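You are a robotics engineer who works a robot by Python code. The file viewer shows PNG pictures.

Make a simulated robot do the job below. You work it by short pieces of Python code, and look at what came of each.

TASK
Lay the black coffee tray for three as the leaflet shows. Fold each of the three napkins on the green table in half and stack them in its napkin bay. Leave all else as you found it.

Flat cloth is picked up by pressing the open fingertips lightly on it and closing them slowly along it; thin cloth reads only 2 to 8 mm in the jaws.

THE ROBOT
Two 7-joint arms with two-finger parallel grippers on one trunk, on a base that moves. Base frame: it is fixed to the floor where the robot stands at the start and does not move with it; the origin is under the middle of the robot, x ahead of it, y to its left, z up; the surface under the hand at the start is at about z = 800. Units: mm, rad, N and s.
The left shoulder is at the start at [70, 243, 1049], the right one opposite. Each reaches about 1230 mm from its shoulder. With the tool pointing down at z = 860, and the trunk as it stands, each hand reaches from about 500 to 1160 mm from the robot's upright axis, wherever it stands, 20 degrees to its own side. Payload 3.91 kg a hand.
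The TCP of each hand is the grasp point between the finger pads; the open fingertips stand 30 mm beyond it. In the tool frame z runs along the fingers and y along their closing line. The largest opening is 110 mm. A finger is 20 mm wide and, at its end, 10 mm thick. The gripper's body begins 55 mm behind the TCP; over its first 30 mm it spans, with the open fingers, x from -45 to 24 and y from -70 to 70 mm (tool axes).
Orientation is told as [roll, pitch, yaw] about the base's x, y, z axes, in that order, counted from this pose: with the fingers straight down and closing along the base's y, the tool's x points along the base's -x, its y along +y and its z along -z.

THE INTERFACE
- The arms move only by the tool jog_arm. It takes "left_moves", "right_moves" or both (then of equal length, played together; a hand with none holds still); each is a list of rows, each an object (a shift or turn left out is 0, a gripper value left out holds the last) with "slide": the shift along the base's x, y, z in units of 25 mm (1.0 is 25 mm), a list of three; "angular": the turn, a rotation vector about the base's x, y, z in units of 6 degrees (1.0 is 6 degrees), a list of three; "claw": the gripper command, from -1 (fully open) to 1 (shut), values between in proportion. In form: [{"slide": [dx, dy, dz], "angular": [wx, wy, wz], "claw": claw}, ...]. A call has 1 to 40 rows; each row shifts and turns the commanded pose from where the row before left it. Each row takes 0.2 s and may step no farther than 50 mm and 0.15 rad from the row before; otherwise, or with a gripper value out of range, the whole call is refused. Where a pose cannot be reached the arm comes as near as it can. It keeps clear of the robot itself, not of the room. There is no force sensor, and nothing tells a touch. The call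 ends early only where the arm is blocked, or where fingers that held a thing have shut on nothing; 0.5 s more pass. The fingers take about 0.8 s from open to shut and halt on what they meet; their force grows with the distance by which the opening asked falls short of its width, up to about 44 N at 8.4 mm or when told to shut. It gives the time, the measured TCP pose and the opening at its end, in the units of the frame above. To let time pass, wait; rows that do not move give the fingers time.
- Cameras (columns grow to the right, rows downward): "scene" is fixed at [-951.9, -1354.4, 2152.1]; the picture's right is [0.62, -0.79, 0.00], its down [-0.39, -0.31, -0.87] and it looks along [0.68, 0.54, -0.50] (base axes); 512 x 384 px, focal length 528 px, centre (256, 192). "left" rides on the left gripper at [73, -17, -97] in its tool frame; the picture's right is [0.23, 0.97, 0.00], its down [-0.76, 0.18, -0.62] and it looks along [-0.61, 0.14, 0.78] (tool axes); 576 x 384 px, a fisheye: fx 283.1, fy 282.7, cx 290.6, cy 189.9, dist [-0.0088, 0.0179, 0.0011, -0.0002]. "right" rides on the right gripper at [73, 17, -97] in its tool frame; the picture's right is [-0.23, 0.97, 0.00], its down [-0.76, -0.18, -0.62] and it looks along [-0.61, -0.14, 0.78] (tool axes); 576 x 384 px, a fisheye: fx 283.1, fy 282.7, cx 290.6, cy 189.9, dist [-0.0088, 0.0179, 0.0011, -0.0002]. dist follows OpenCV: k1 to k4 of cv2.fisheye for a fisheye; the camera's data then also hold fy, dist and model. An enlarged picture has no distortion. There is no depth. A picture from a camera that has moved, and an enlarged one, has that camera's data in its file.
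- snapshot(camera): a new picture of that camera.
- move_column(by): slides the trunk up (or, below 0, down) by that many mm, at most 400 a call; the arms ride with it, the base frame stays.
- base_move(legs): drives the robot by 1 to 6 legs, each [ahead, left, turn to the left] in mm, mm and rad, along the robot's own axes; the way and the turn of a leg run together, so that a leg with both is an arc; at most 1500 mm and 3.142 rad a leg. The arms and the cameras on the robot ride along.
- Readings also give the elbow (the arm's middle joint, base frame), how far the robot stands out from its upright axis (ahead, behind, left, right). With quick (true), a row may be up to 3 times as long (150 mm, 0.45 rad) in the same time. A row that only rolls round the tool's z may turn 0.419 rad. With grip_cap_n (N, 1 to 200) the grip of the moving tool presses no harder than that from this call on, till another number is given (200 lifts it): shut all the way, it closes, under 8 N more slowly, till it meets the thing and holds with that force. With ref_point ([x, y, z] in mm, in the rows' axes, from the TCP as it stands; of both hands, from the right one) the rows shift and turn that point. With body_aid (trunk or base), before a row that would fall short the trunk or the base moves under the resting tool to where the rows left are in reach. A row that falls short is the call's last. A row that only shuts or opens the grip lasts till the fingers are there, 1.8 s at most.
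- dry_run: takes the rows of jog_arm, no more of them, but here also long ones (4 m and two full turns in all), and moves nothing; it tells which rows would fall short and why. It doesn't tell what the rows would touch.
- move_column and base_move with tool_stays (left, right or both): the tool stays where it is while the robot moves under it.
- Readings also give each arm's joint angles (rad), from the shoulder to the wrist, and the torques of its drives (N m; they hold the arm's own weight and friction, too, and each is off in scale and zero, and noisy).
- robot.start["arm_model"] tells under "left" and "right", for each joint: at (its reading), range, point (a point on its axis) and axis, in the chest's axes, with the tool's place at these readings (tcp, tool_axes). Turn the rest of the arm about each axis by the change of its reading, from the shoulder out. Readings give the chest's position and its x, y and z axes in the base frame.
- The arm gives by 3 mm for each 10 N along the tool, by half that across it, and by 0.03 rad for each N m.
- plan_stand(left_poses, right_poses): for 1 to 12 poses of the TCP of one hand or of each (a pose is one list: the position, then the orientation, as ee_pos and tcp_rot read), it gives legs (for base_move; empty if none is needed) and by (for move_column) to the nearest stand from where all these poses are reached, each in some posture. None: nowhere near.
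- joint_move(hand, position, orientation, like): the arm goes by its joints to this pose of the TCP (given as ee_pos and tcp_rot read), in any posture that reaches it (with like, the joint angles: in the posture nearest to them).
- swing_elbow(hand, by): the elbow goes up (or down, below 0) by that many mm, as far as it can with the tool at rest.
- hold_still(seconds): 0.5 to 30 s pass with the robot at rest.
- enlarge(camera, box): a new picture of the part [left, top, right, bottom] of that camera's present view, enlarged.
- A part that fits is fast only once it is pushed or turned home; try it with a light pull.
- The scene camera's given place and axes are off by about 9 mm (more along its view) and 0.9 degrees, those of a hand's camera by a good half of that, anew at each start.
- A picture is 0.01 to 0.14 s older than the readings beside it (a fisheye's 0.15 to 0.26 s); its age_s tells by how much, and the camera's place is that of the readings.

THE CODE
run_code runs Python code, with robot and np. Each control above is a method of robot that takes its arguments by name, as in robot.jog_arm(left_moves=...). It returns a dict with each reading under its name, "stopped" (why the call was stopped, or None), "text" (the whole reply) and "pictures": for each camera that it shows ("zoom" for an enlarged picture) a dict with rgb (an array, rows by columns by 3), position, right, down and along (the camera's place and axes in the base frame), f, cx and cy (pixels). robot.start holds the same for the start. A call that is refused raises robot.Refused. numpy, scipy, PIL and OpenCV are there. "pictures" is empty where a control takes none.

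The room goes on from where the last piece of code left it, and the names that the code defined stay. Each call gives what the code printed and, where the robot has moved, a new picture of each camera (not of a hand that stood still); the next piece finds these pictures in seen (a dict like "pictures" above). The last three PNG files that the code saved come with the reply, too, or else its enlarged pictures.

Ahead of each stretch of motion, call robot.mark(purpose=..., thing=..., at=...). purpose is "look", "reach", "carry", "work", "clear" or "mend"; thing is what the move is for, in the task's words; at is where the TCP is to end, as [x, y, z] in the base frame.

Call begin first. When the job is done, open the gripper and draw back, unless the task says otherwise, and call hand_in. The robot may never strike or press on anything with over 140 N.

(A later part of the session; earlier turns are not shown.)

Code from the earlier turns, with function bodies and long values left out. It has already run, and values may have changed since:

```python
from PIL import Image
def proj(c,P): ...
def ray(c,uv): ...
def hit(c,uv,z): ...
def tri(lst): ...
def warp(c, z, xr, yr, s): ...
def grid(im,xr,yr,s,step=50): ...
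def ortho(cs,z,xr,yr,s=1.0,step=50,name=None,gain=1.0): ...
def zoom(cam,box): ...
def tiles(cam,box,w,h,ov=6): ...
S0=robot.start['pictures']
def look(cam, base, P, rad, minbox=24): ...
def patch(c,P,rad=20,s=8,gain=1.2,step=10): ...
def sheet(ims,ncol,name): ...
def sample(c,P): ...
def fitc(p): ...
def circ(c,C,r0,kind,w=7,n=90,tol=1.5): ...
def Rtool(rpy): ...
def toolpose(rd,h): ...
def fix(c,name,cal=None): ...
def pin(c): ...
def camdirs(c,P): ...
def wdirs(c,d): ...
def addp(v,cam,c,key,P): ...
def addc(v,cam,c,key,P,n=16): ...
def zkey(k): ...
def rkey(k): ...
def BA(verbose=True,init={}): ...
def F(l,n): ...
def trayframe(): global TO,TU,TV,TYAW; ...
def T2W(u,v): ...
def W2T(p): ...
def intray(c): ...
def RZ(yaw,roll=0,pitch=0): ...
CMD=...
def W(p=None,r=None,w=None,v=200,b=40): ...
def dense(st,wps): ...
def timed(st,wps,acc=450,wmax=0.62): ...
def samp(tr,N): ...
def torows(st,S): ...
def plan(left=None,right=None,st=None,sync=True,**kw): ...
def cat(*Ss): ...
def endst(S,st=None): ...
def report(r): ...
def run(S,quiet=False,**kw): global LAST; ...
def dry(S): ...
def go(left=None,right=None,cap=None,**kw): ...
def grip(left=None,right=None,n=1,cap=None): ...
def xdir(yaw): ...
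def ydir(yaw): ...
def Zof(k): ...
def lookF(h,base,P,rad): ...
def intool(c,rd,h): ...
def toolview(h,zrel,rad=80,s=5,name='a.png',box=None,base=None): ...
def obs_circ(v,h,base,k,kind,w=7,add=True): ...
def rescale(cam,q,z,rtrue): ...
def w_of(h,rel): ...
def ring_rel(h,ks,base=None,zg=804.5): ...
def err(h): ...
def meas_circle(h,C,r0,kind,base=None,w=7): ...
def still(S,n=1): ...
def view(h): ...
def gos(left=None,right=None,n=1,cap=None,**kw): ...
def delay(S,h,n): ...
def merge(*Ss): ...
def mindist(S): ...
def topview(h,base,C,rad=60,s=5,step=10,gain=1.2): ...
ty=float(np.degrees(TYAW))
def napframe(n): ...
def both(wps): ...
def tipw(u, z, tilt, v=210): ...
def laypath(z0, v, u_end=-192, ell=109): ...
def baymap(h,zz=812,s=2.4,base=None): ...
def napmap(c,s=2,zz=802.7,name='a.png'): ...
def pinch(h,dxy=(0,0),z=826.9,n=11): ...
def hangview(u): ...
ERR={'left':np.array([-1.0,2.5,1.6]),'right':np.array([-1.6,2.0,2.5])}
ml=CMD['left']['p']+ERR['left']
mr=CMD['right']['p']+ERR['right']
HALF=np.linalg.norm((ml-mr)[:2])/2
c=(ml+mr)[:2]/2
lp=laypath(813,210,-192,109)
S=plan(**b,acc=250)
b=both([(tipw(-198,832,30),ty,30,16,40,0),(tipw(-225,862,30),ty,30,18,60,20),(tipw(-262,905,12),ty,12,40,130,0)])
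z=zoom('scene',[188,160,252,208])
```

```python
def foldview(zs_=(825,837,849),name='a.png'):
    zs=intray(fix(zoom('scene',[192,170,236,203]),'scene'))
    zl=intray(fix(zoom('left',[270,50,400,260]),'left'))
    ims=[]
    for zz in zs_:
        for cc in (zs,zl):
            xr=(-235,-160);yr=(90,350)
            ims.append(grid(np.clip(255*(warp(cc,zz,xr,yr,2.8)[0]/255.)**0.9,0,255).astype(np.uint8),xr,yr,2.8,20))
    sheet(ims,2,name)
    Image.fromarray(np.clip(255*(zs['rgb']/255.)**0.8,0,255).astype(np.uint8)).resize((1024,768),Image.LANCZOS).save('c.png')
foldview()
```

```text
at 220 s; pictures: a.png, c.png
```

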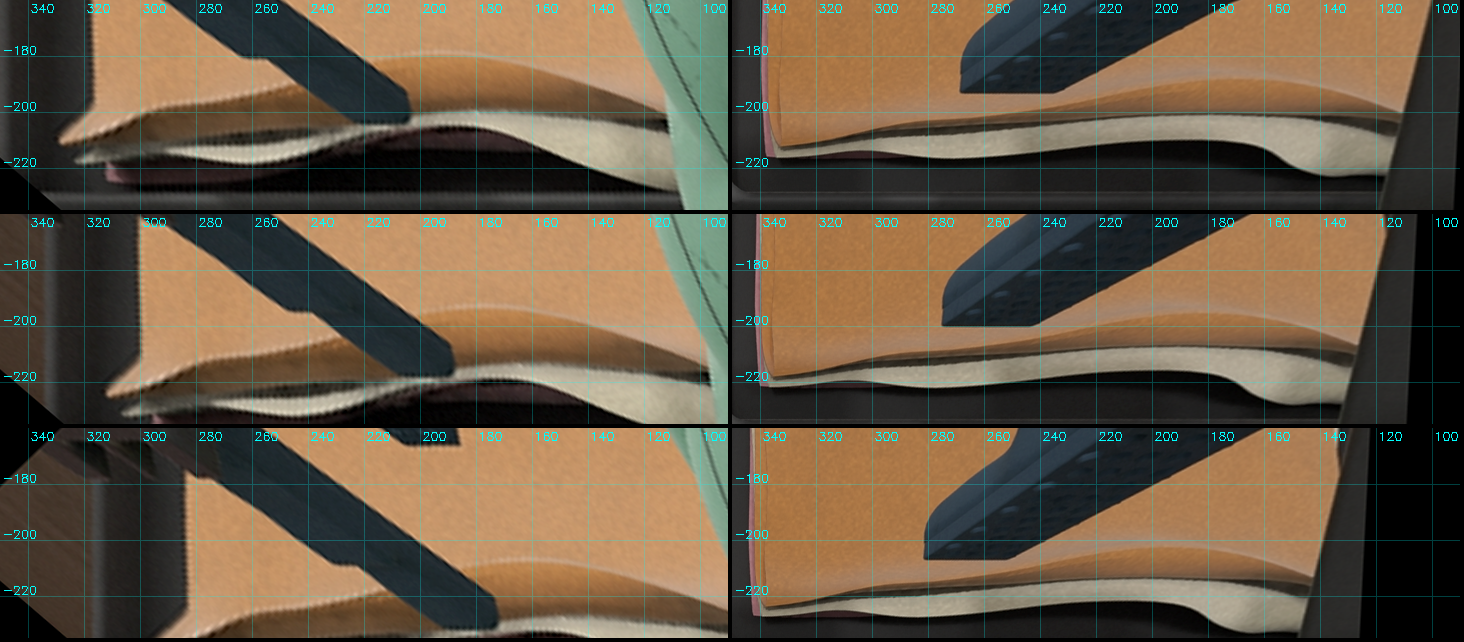

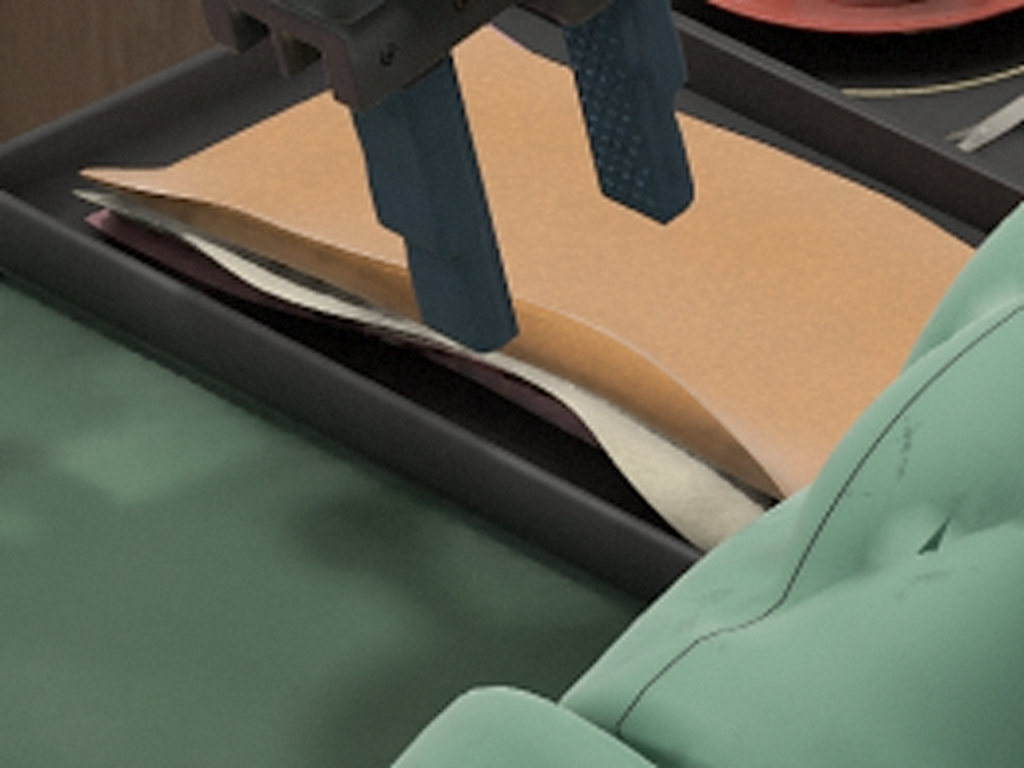

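```python
Rl=RZ(ty-90)
def Lp(u,v,z): return np.array([*T2W(u,v),z+30])-[-1.1,1.8,2.4]
pr=CMD['right']['p']
SR=plan(right=[W(pr+[-5,-30,60],RZ(-90),60,b=50),W([640,-330,1040],RZ(-45),110)])
SL=plan(left=[W(Lp(-186,192,885),Rl,0,v=120,b=25),W(Lp(-187,186,845),Rl,0,v=70,b=8),W(Lp(-192,186,818.5),Rl,0,v=25)])
S=still(merge(SR,delay(SL,'left',4)),2);print(mindist(S));dry(S)
robot.mark(purpose='work',thing='napkin stack',at=[float(x) for x in Lp(-192,186,818.5)])
r=run(S)
z=zoom('scene',[188,160,252,208]);Image.fromarray(np.clip(255*(z['rgb']/255.)**0.8,0,255).astype(np.uint8)).resize((1024,768),Image.LANCZOS).save('b.png')
robot.mark(purpose='clear',thing='napkin stack',at=[float(x) for x in Lp(-200,200,900)])
r=gos(left=[W(Lp(-192,186,845),Rl,0,v=50,b=10),W(Lp(-215,230,915),Rl,50,v=130)],n=3)
z=zoom('scene',[188,160,252,208]);Image.fromarray(np.clip(255*(z['rgb']/255.)**0.8,0,255).astype(np.uint8)).resize((1024,768),Image.LANCZOS).save('c.png')
sheet([baymap('left',820,3)],1,'a.png')
```

```text
197.14897526278654
21 rows: every row is in reach
left [702.9, 256.3, 848.6] [  0.1  -0.1 -93.9] w 0.0 err [-1.   1.7  2.5] [-0.12 -0.11 -0.05] elbow [407.0, 666.1, 1017.0]
right [638.4, -327.9, 1042.2] [  0.    0.  -44.9] w 109.8 err [-1.6  2.1  2.2] [-0.    0.    0.08] elbow [312.0, -710.0, 1177.0]
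t 225.2 stopped None chest [8.8, -0.4, 1047.7]
left [683.0, 301.8, 944.6] [  0.1   0.  -93.8] w 50.0 err [-0.9  1.8  2. ] [-0.01 -0.11  0.07] elbow [372.0, 692.0, 1053.0]
right [638.6, -327.6, 1042.1] [ -0.1   0.  -44.9] w 109.8 err [-1.4  2.4  2.1] [-0.08  0.08  0.08] elbow [312.0, -710.0, 1178.0]
t 227.3 stopped None chest [8.6, -0.2, 1047.8]
at 227 s; pictures: scene, right, left, b.png, c.png, a.png
```

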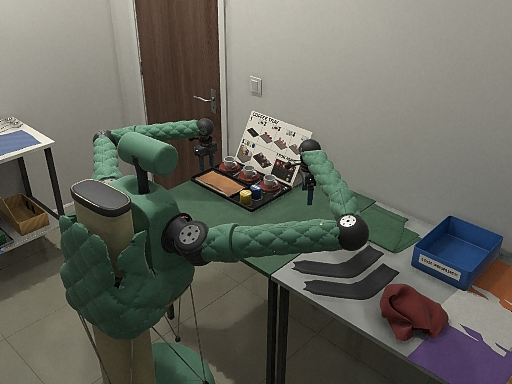

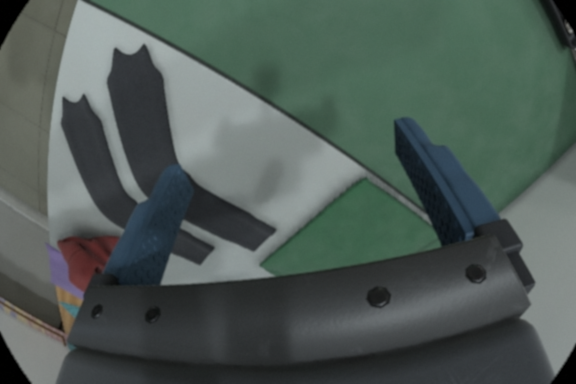

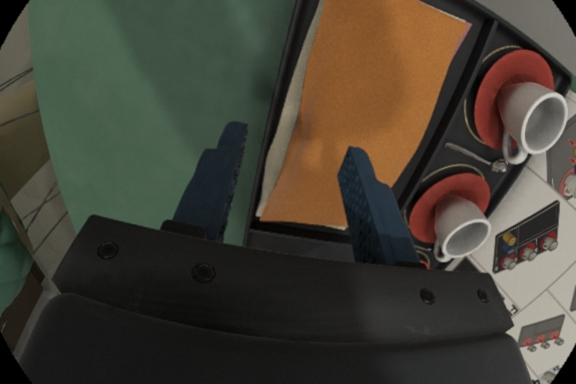

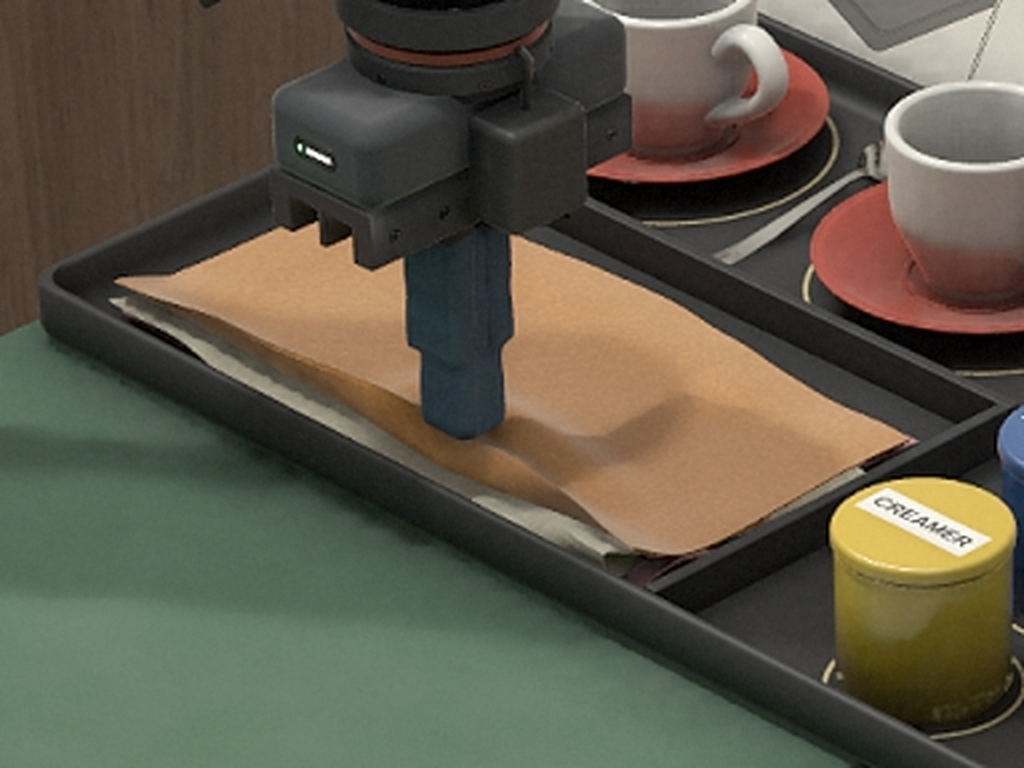

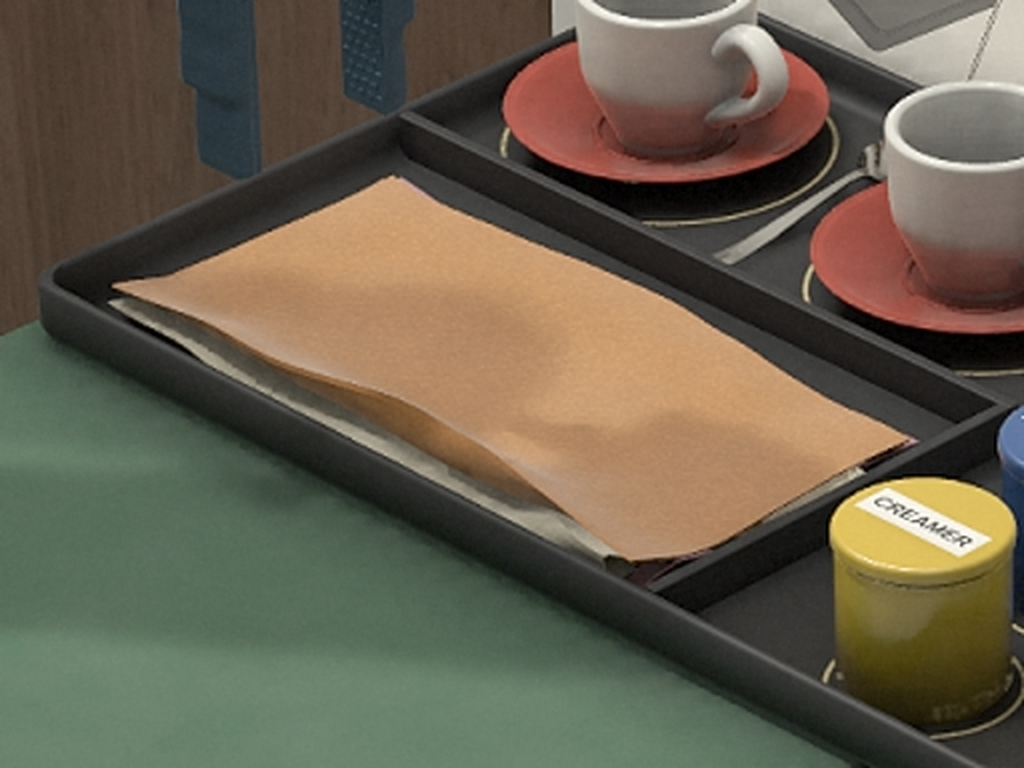

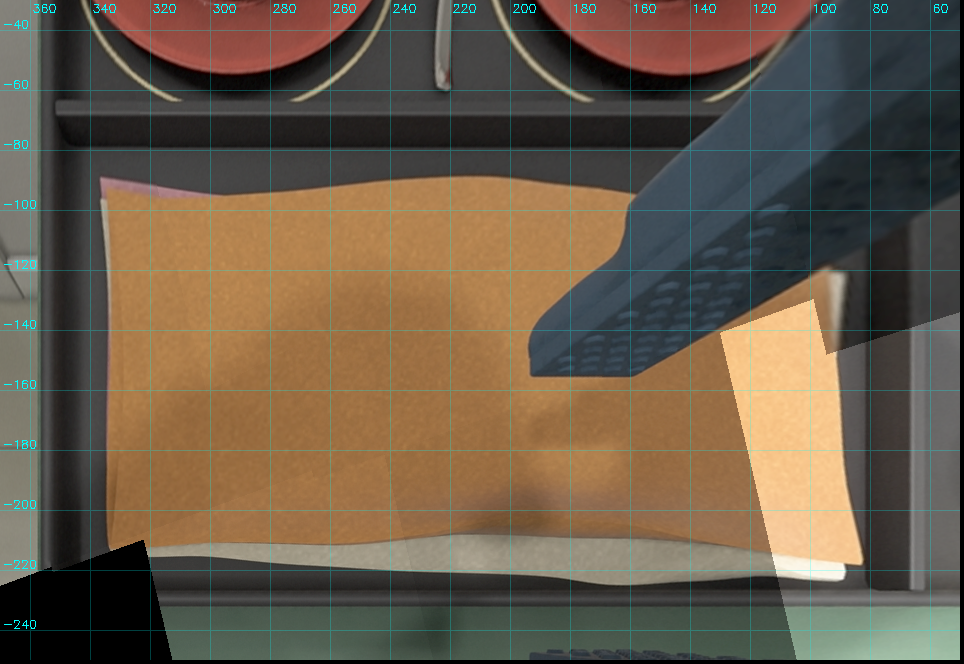

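```python
robot.mark(purpose='clear',thing='napkin stack',at=[600,370,1030])
r=gos(left=[W([600,370,1030],Rl,110,v=150)],n=3)
SC=view('scene')
z=zoom('scene',[186,140,296,222]);Image.fromarray(np.clip(255*(z['rgb']/255.)**0.85,0,255).astype(np.uint8)).resize((1280,960),Image.LANCZOS).save('c.png')
cs=[intray(c) for c in F([SC]+tiles('scene',[186,150,296,216],64,48),'scene')]
xr=(-250,100);yr=(-110,380)
Image.fromarray(grid(np.clip(255*(ortho(cs,815,xr,yr,2.4,step=0)/255.)**0.8,0,255).astype(np.uint8),xr,yr,2.4,50)).save('a.png')
d=np.abs(SC['rgb'].astype(int)-S0['scene']['rgb'].astype(int)).max(-1)
sheet([S0['scene']['rgb'],SC['rgb'],np.repeat(np.clip(d*3,0,255).astype(np.uint8)[...,None],3,-1)],3,'b.png')
```

```text
left [599.2, 371.9, 1032.6] [  0.1  -0.1 -93.8] w 110.0 err [-0.8  1.9  2.6] [-0.12 -0.11  0.07] elbow [284.0, 739.0, 1079.0]
right [638.4, -327.2, 1042.4] [ -0.1  -0.1 -44.9] w 109.8 err [-1.6  2.8  2.4] [-0.16 -0.    0.08] elbow [312.0, -710.0, 1177.0]
t 229.8 stopped None chest [7.8, 0.3, 1047.0]
at 230 s; pictures: scene, left, c.png, a.png, b.png
```

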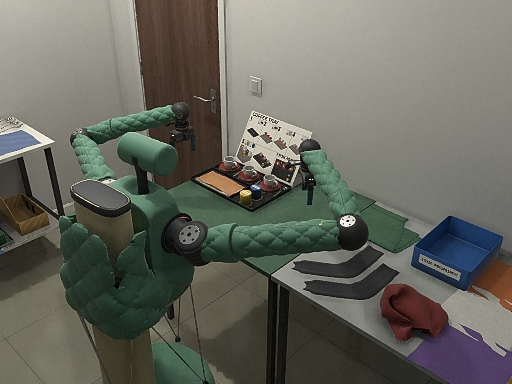

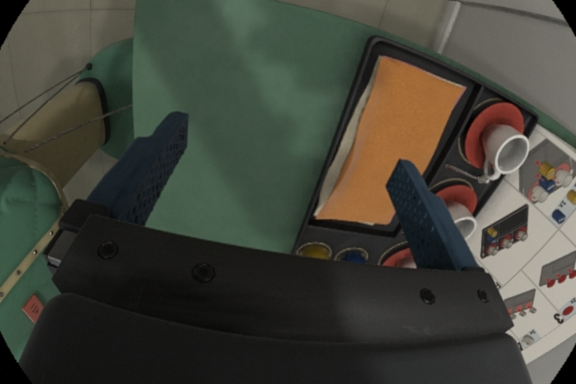

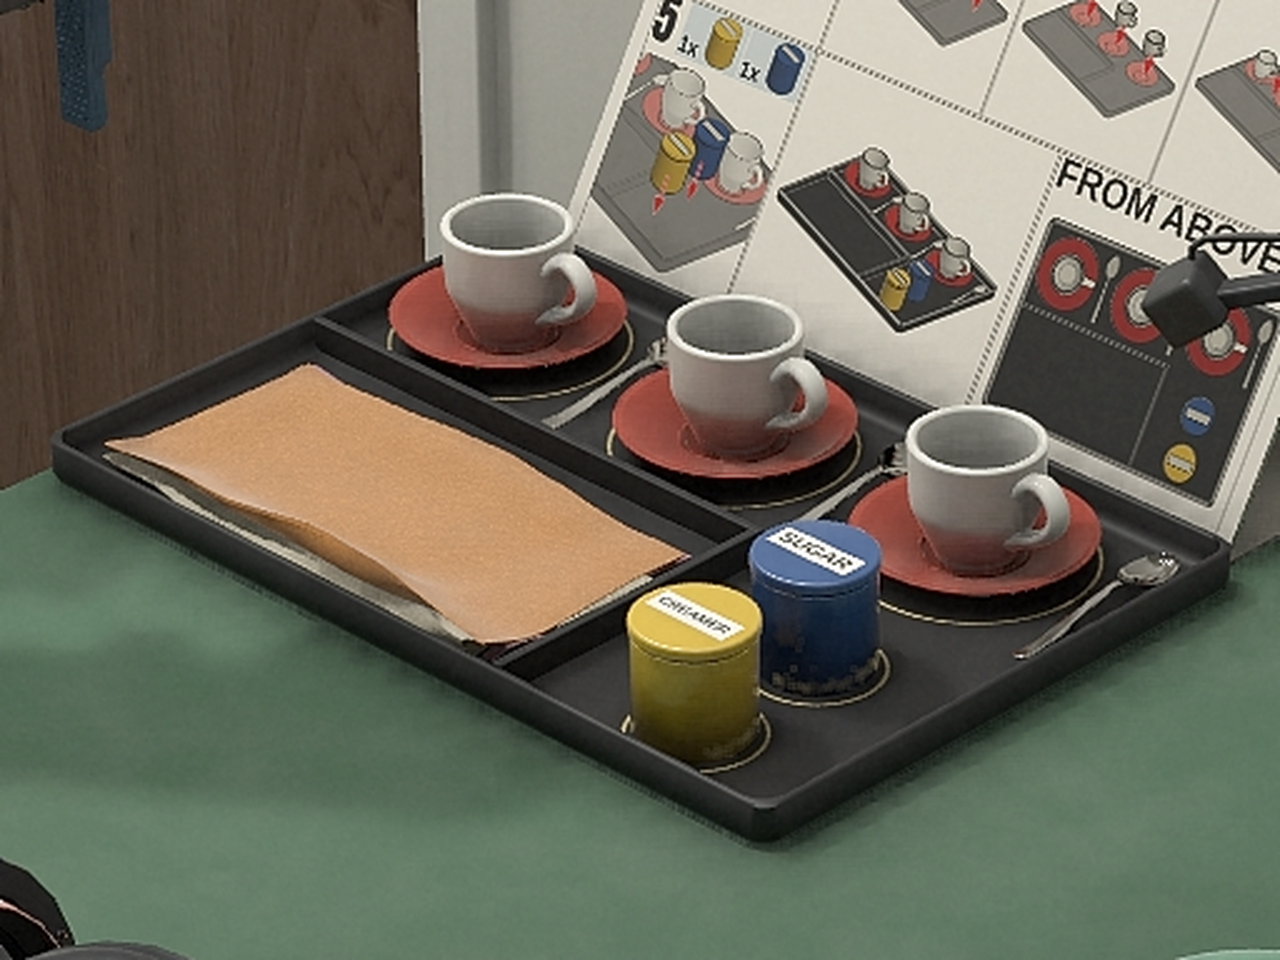

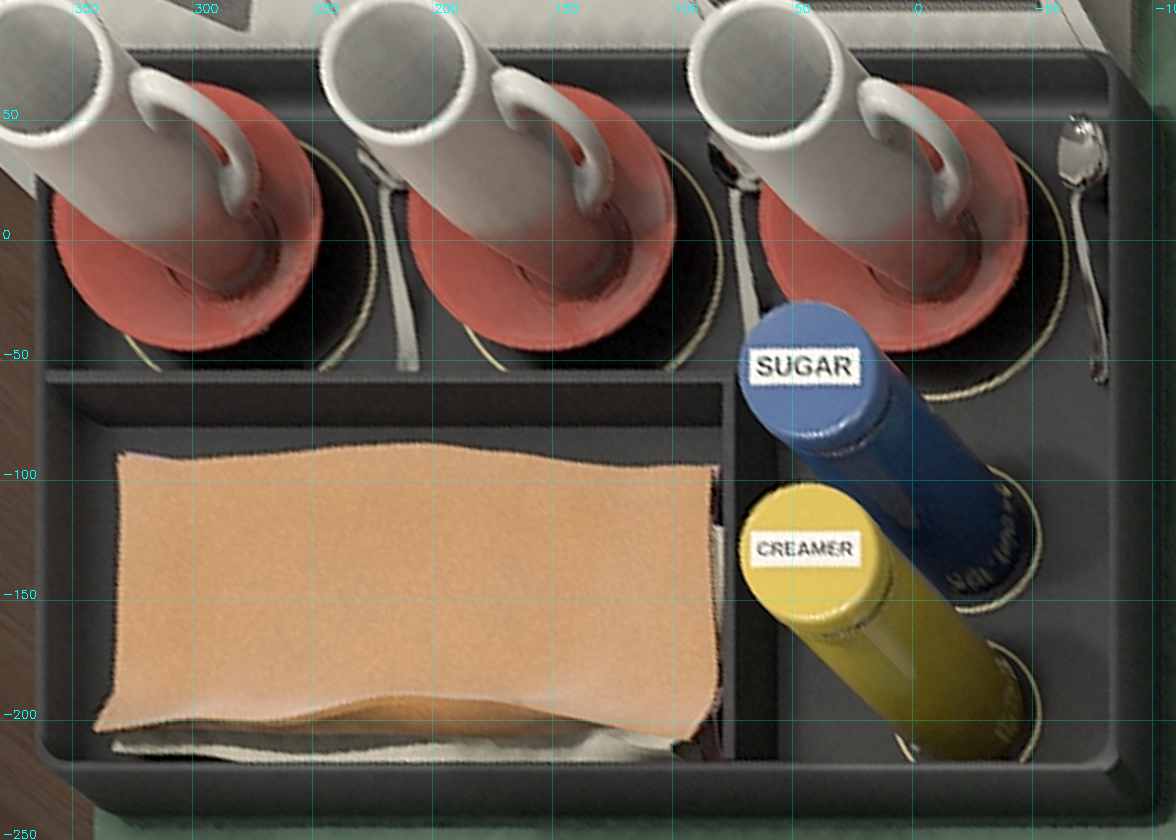

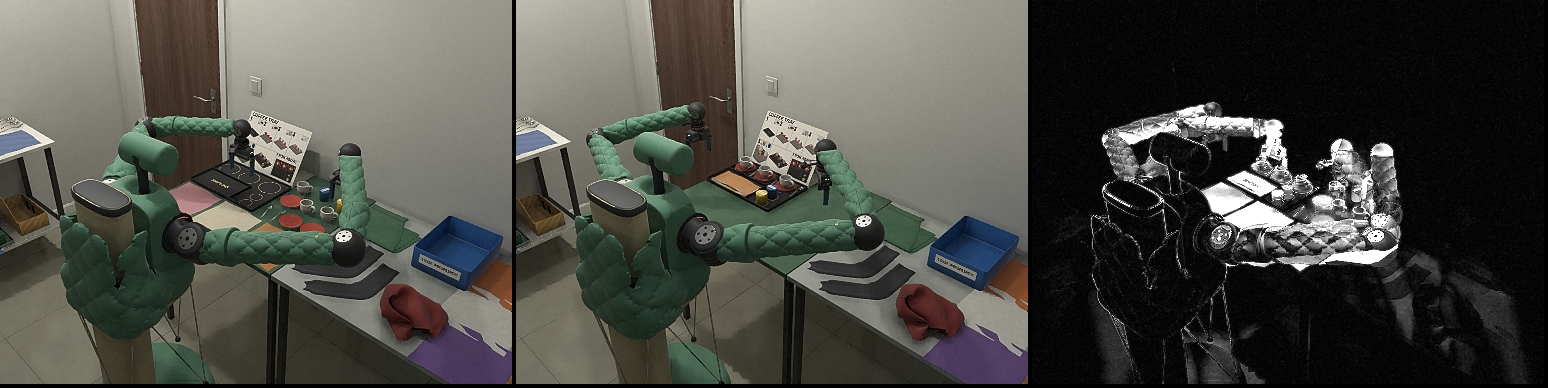

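Request:
hand_in()

```text
Handed in.
```

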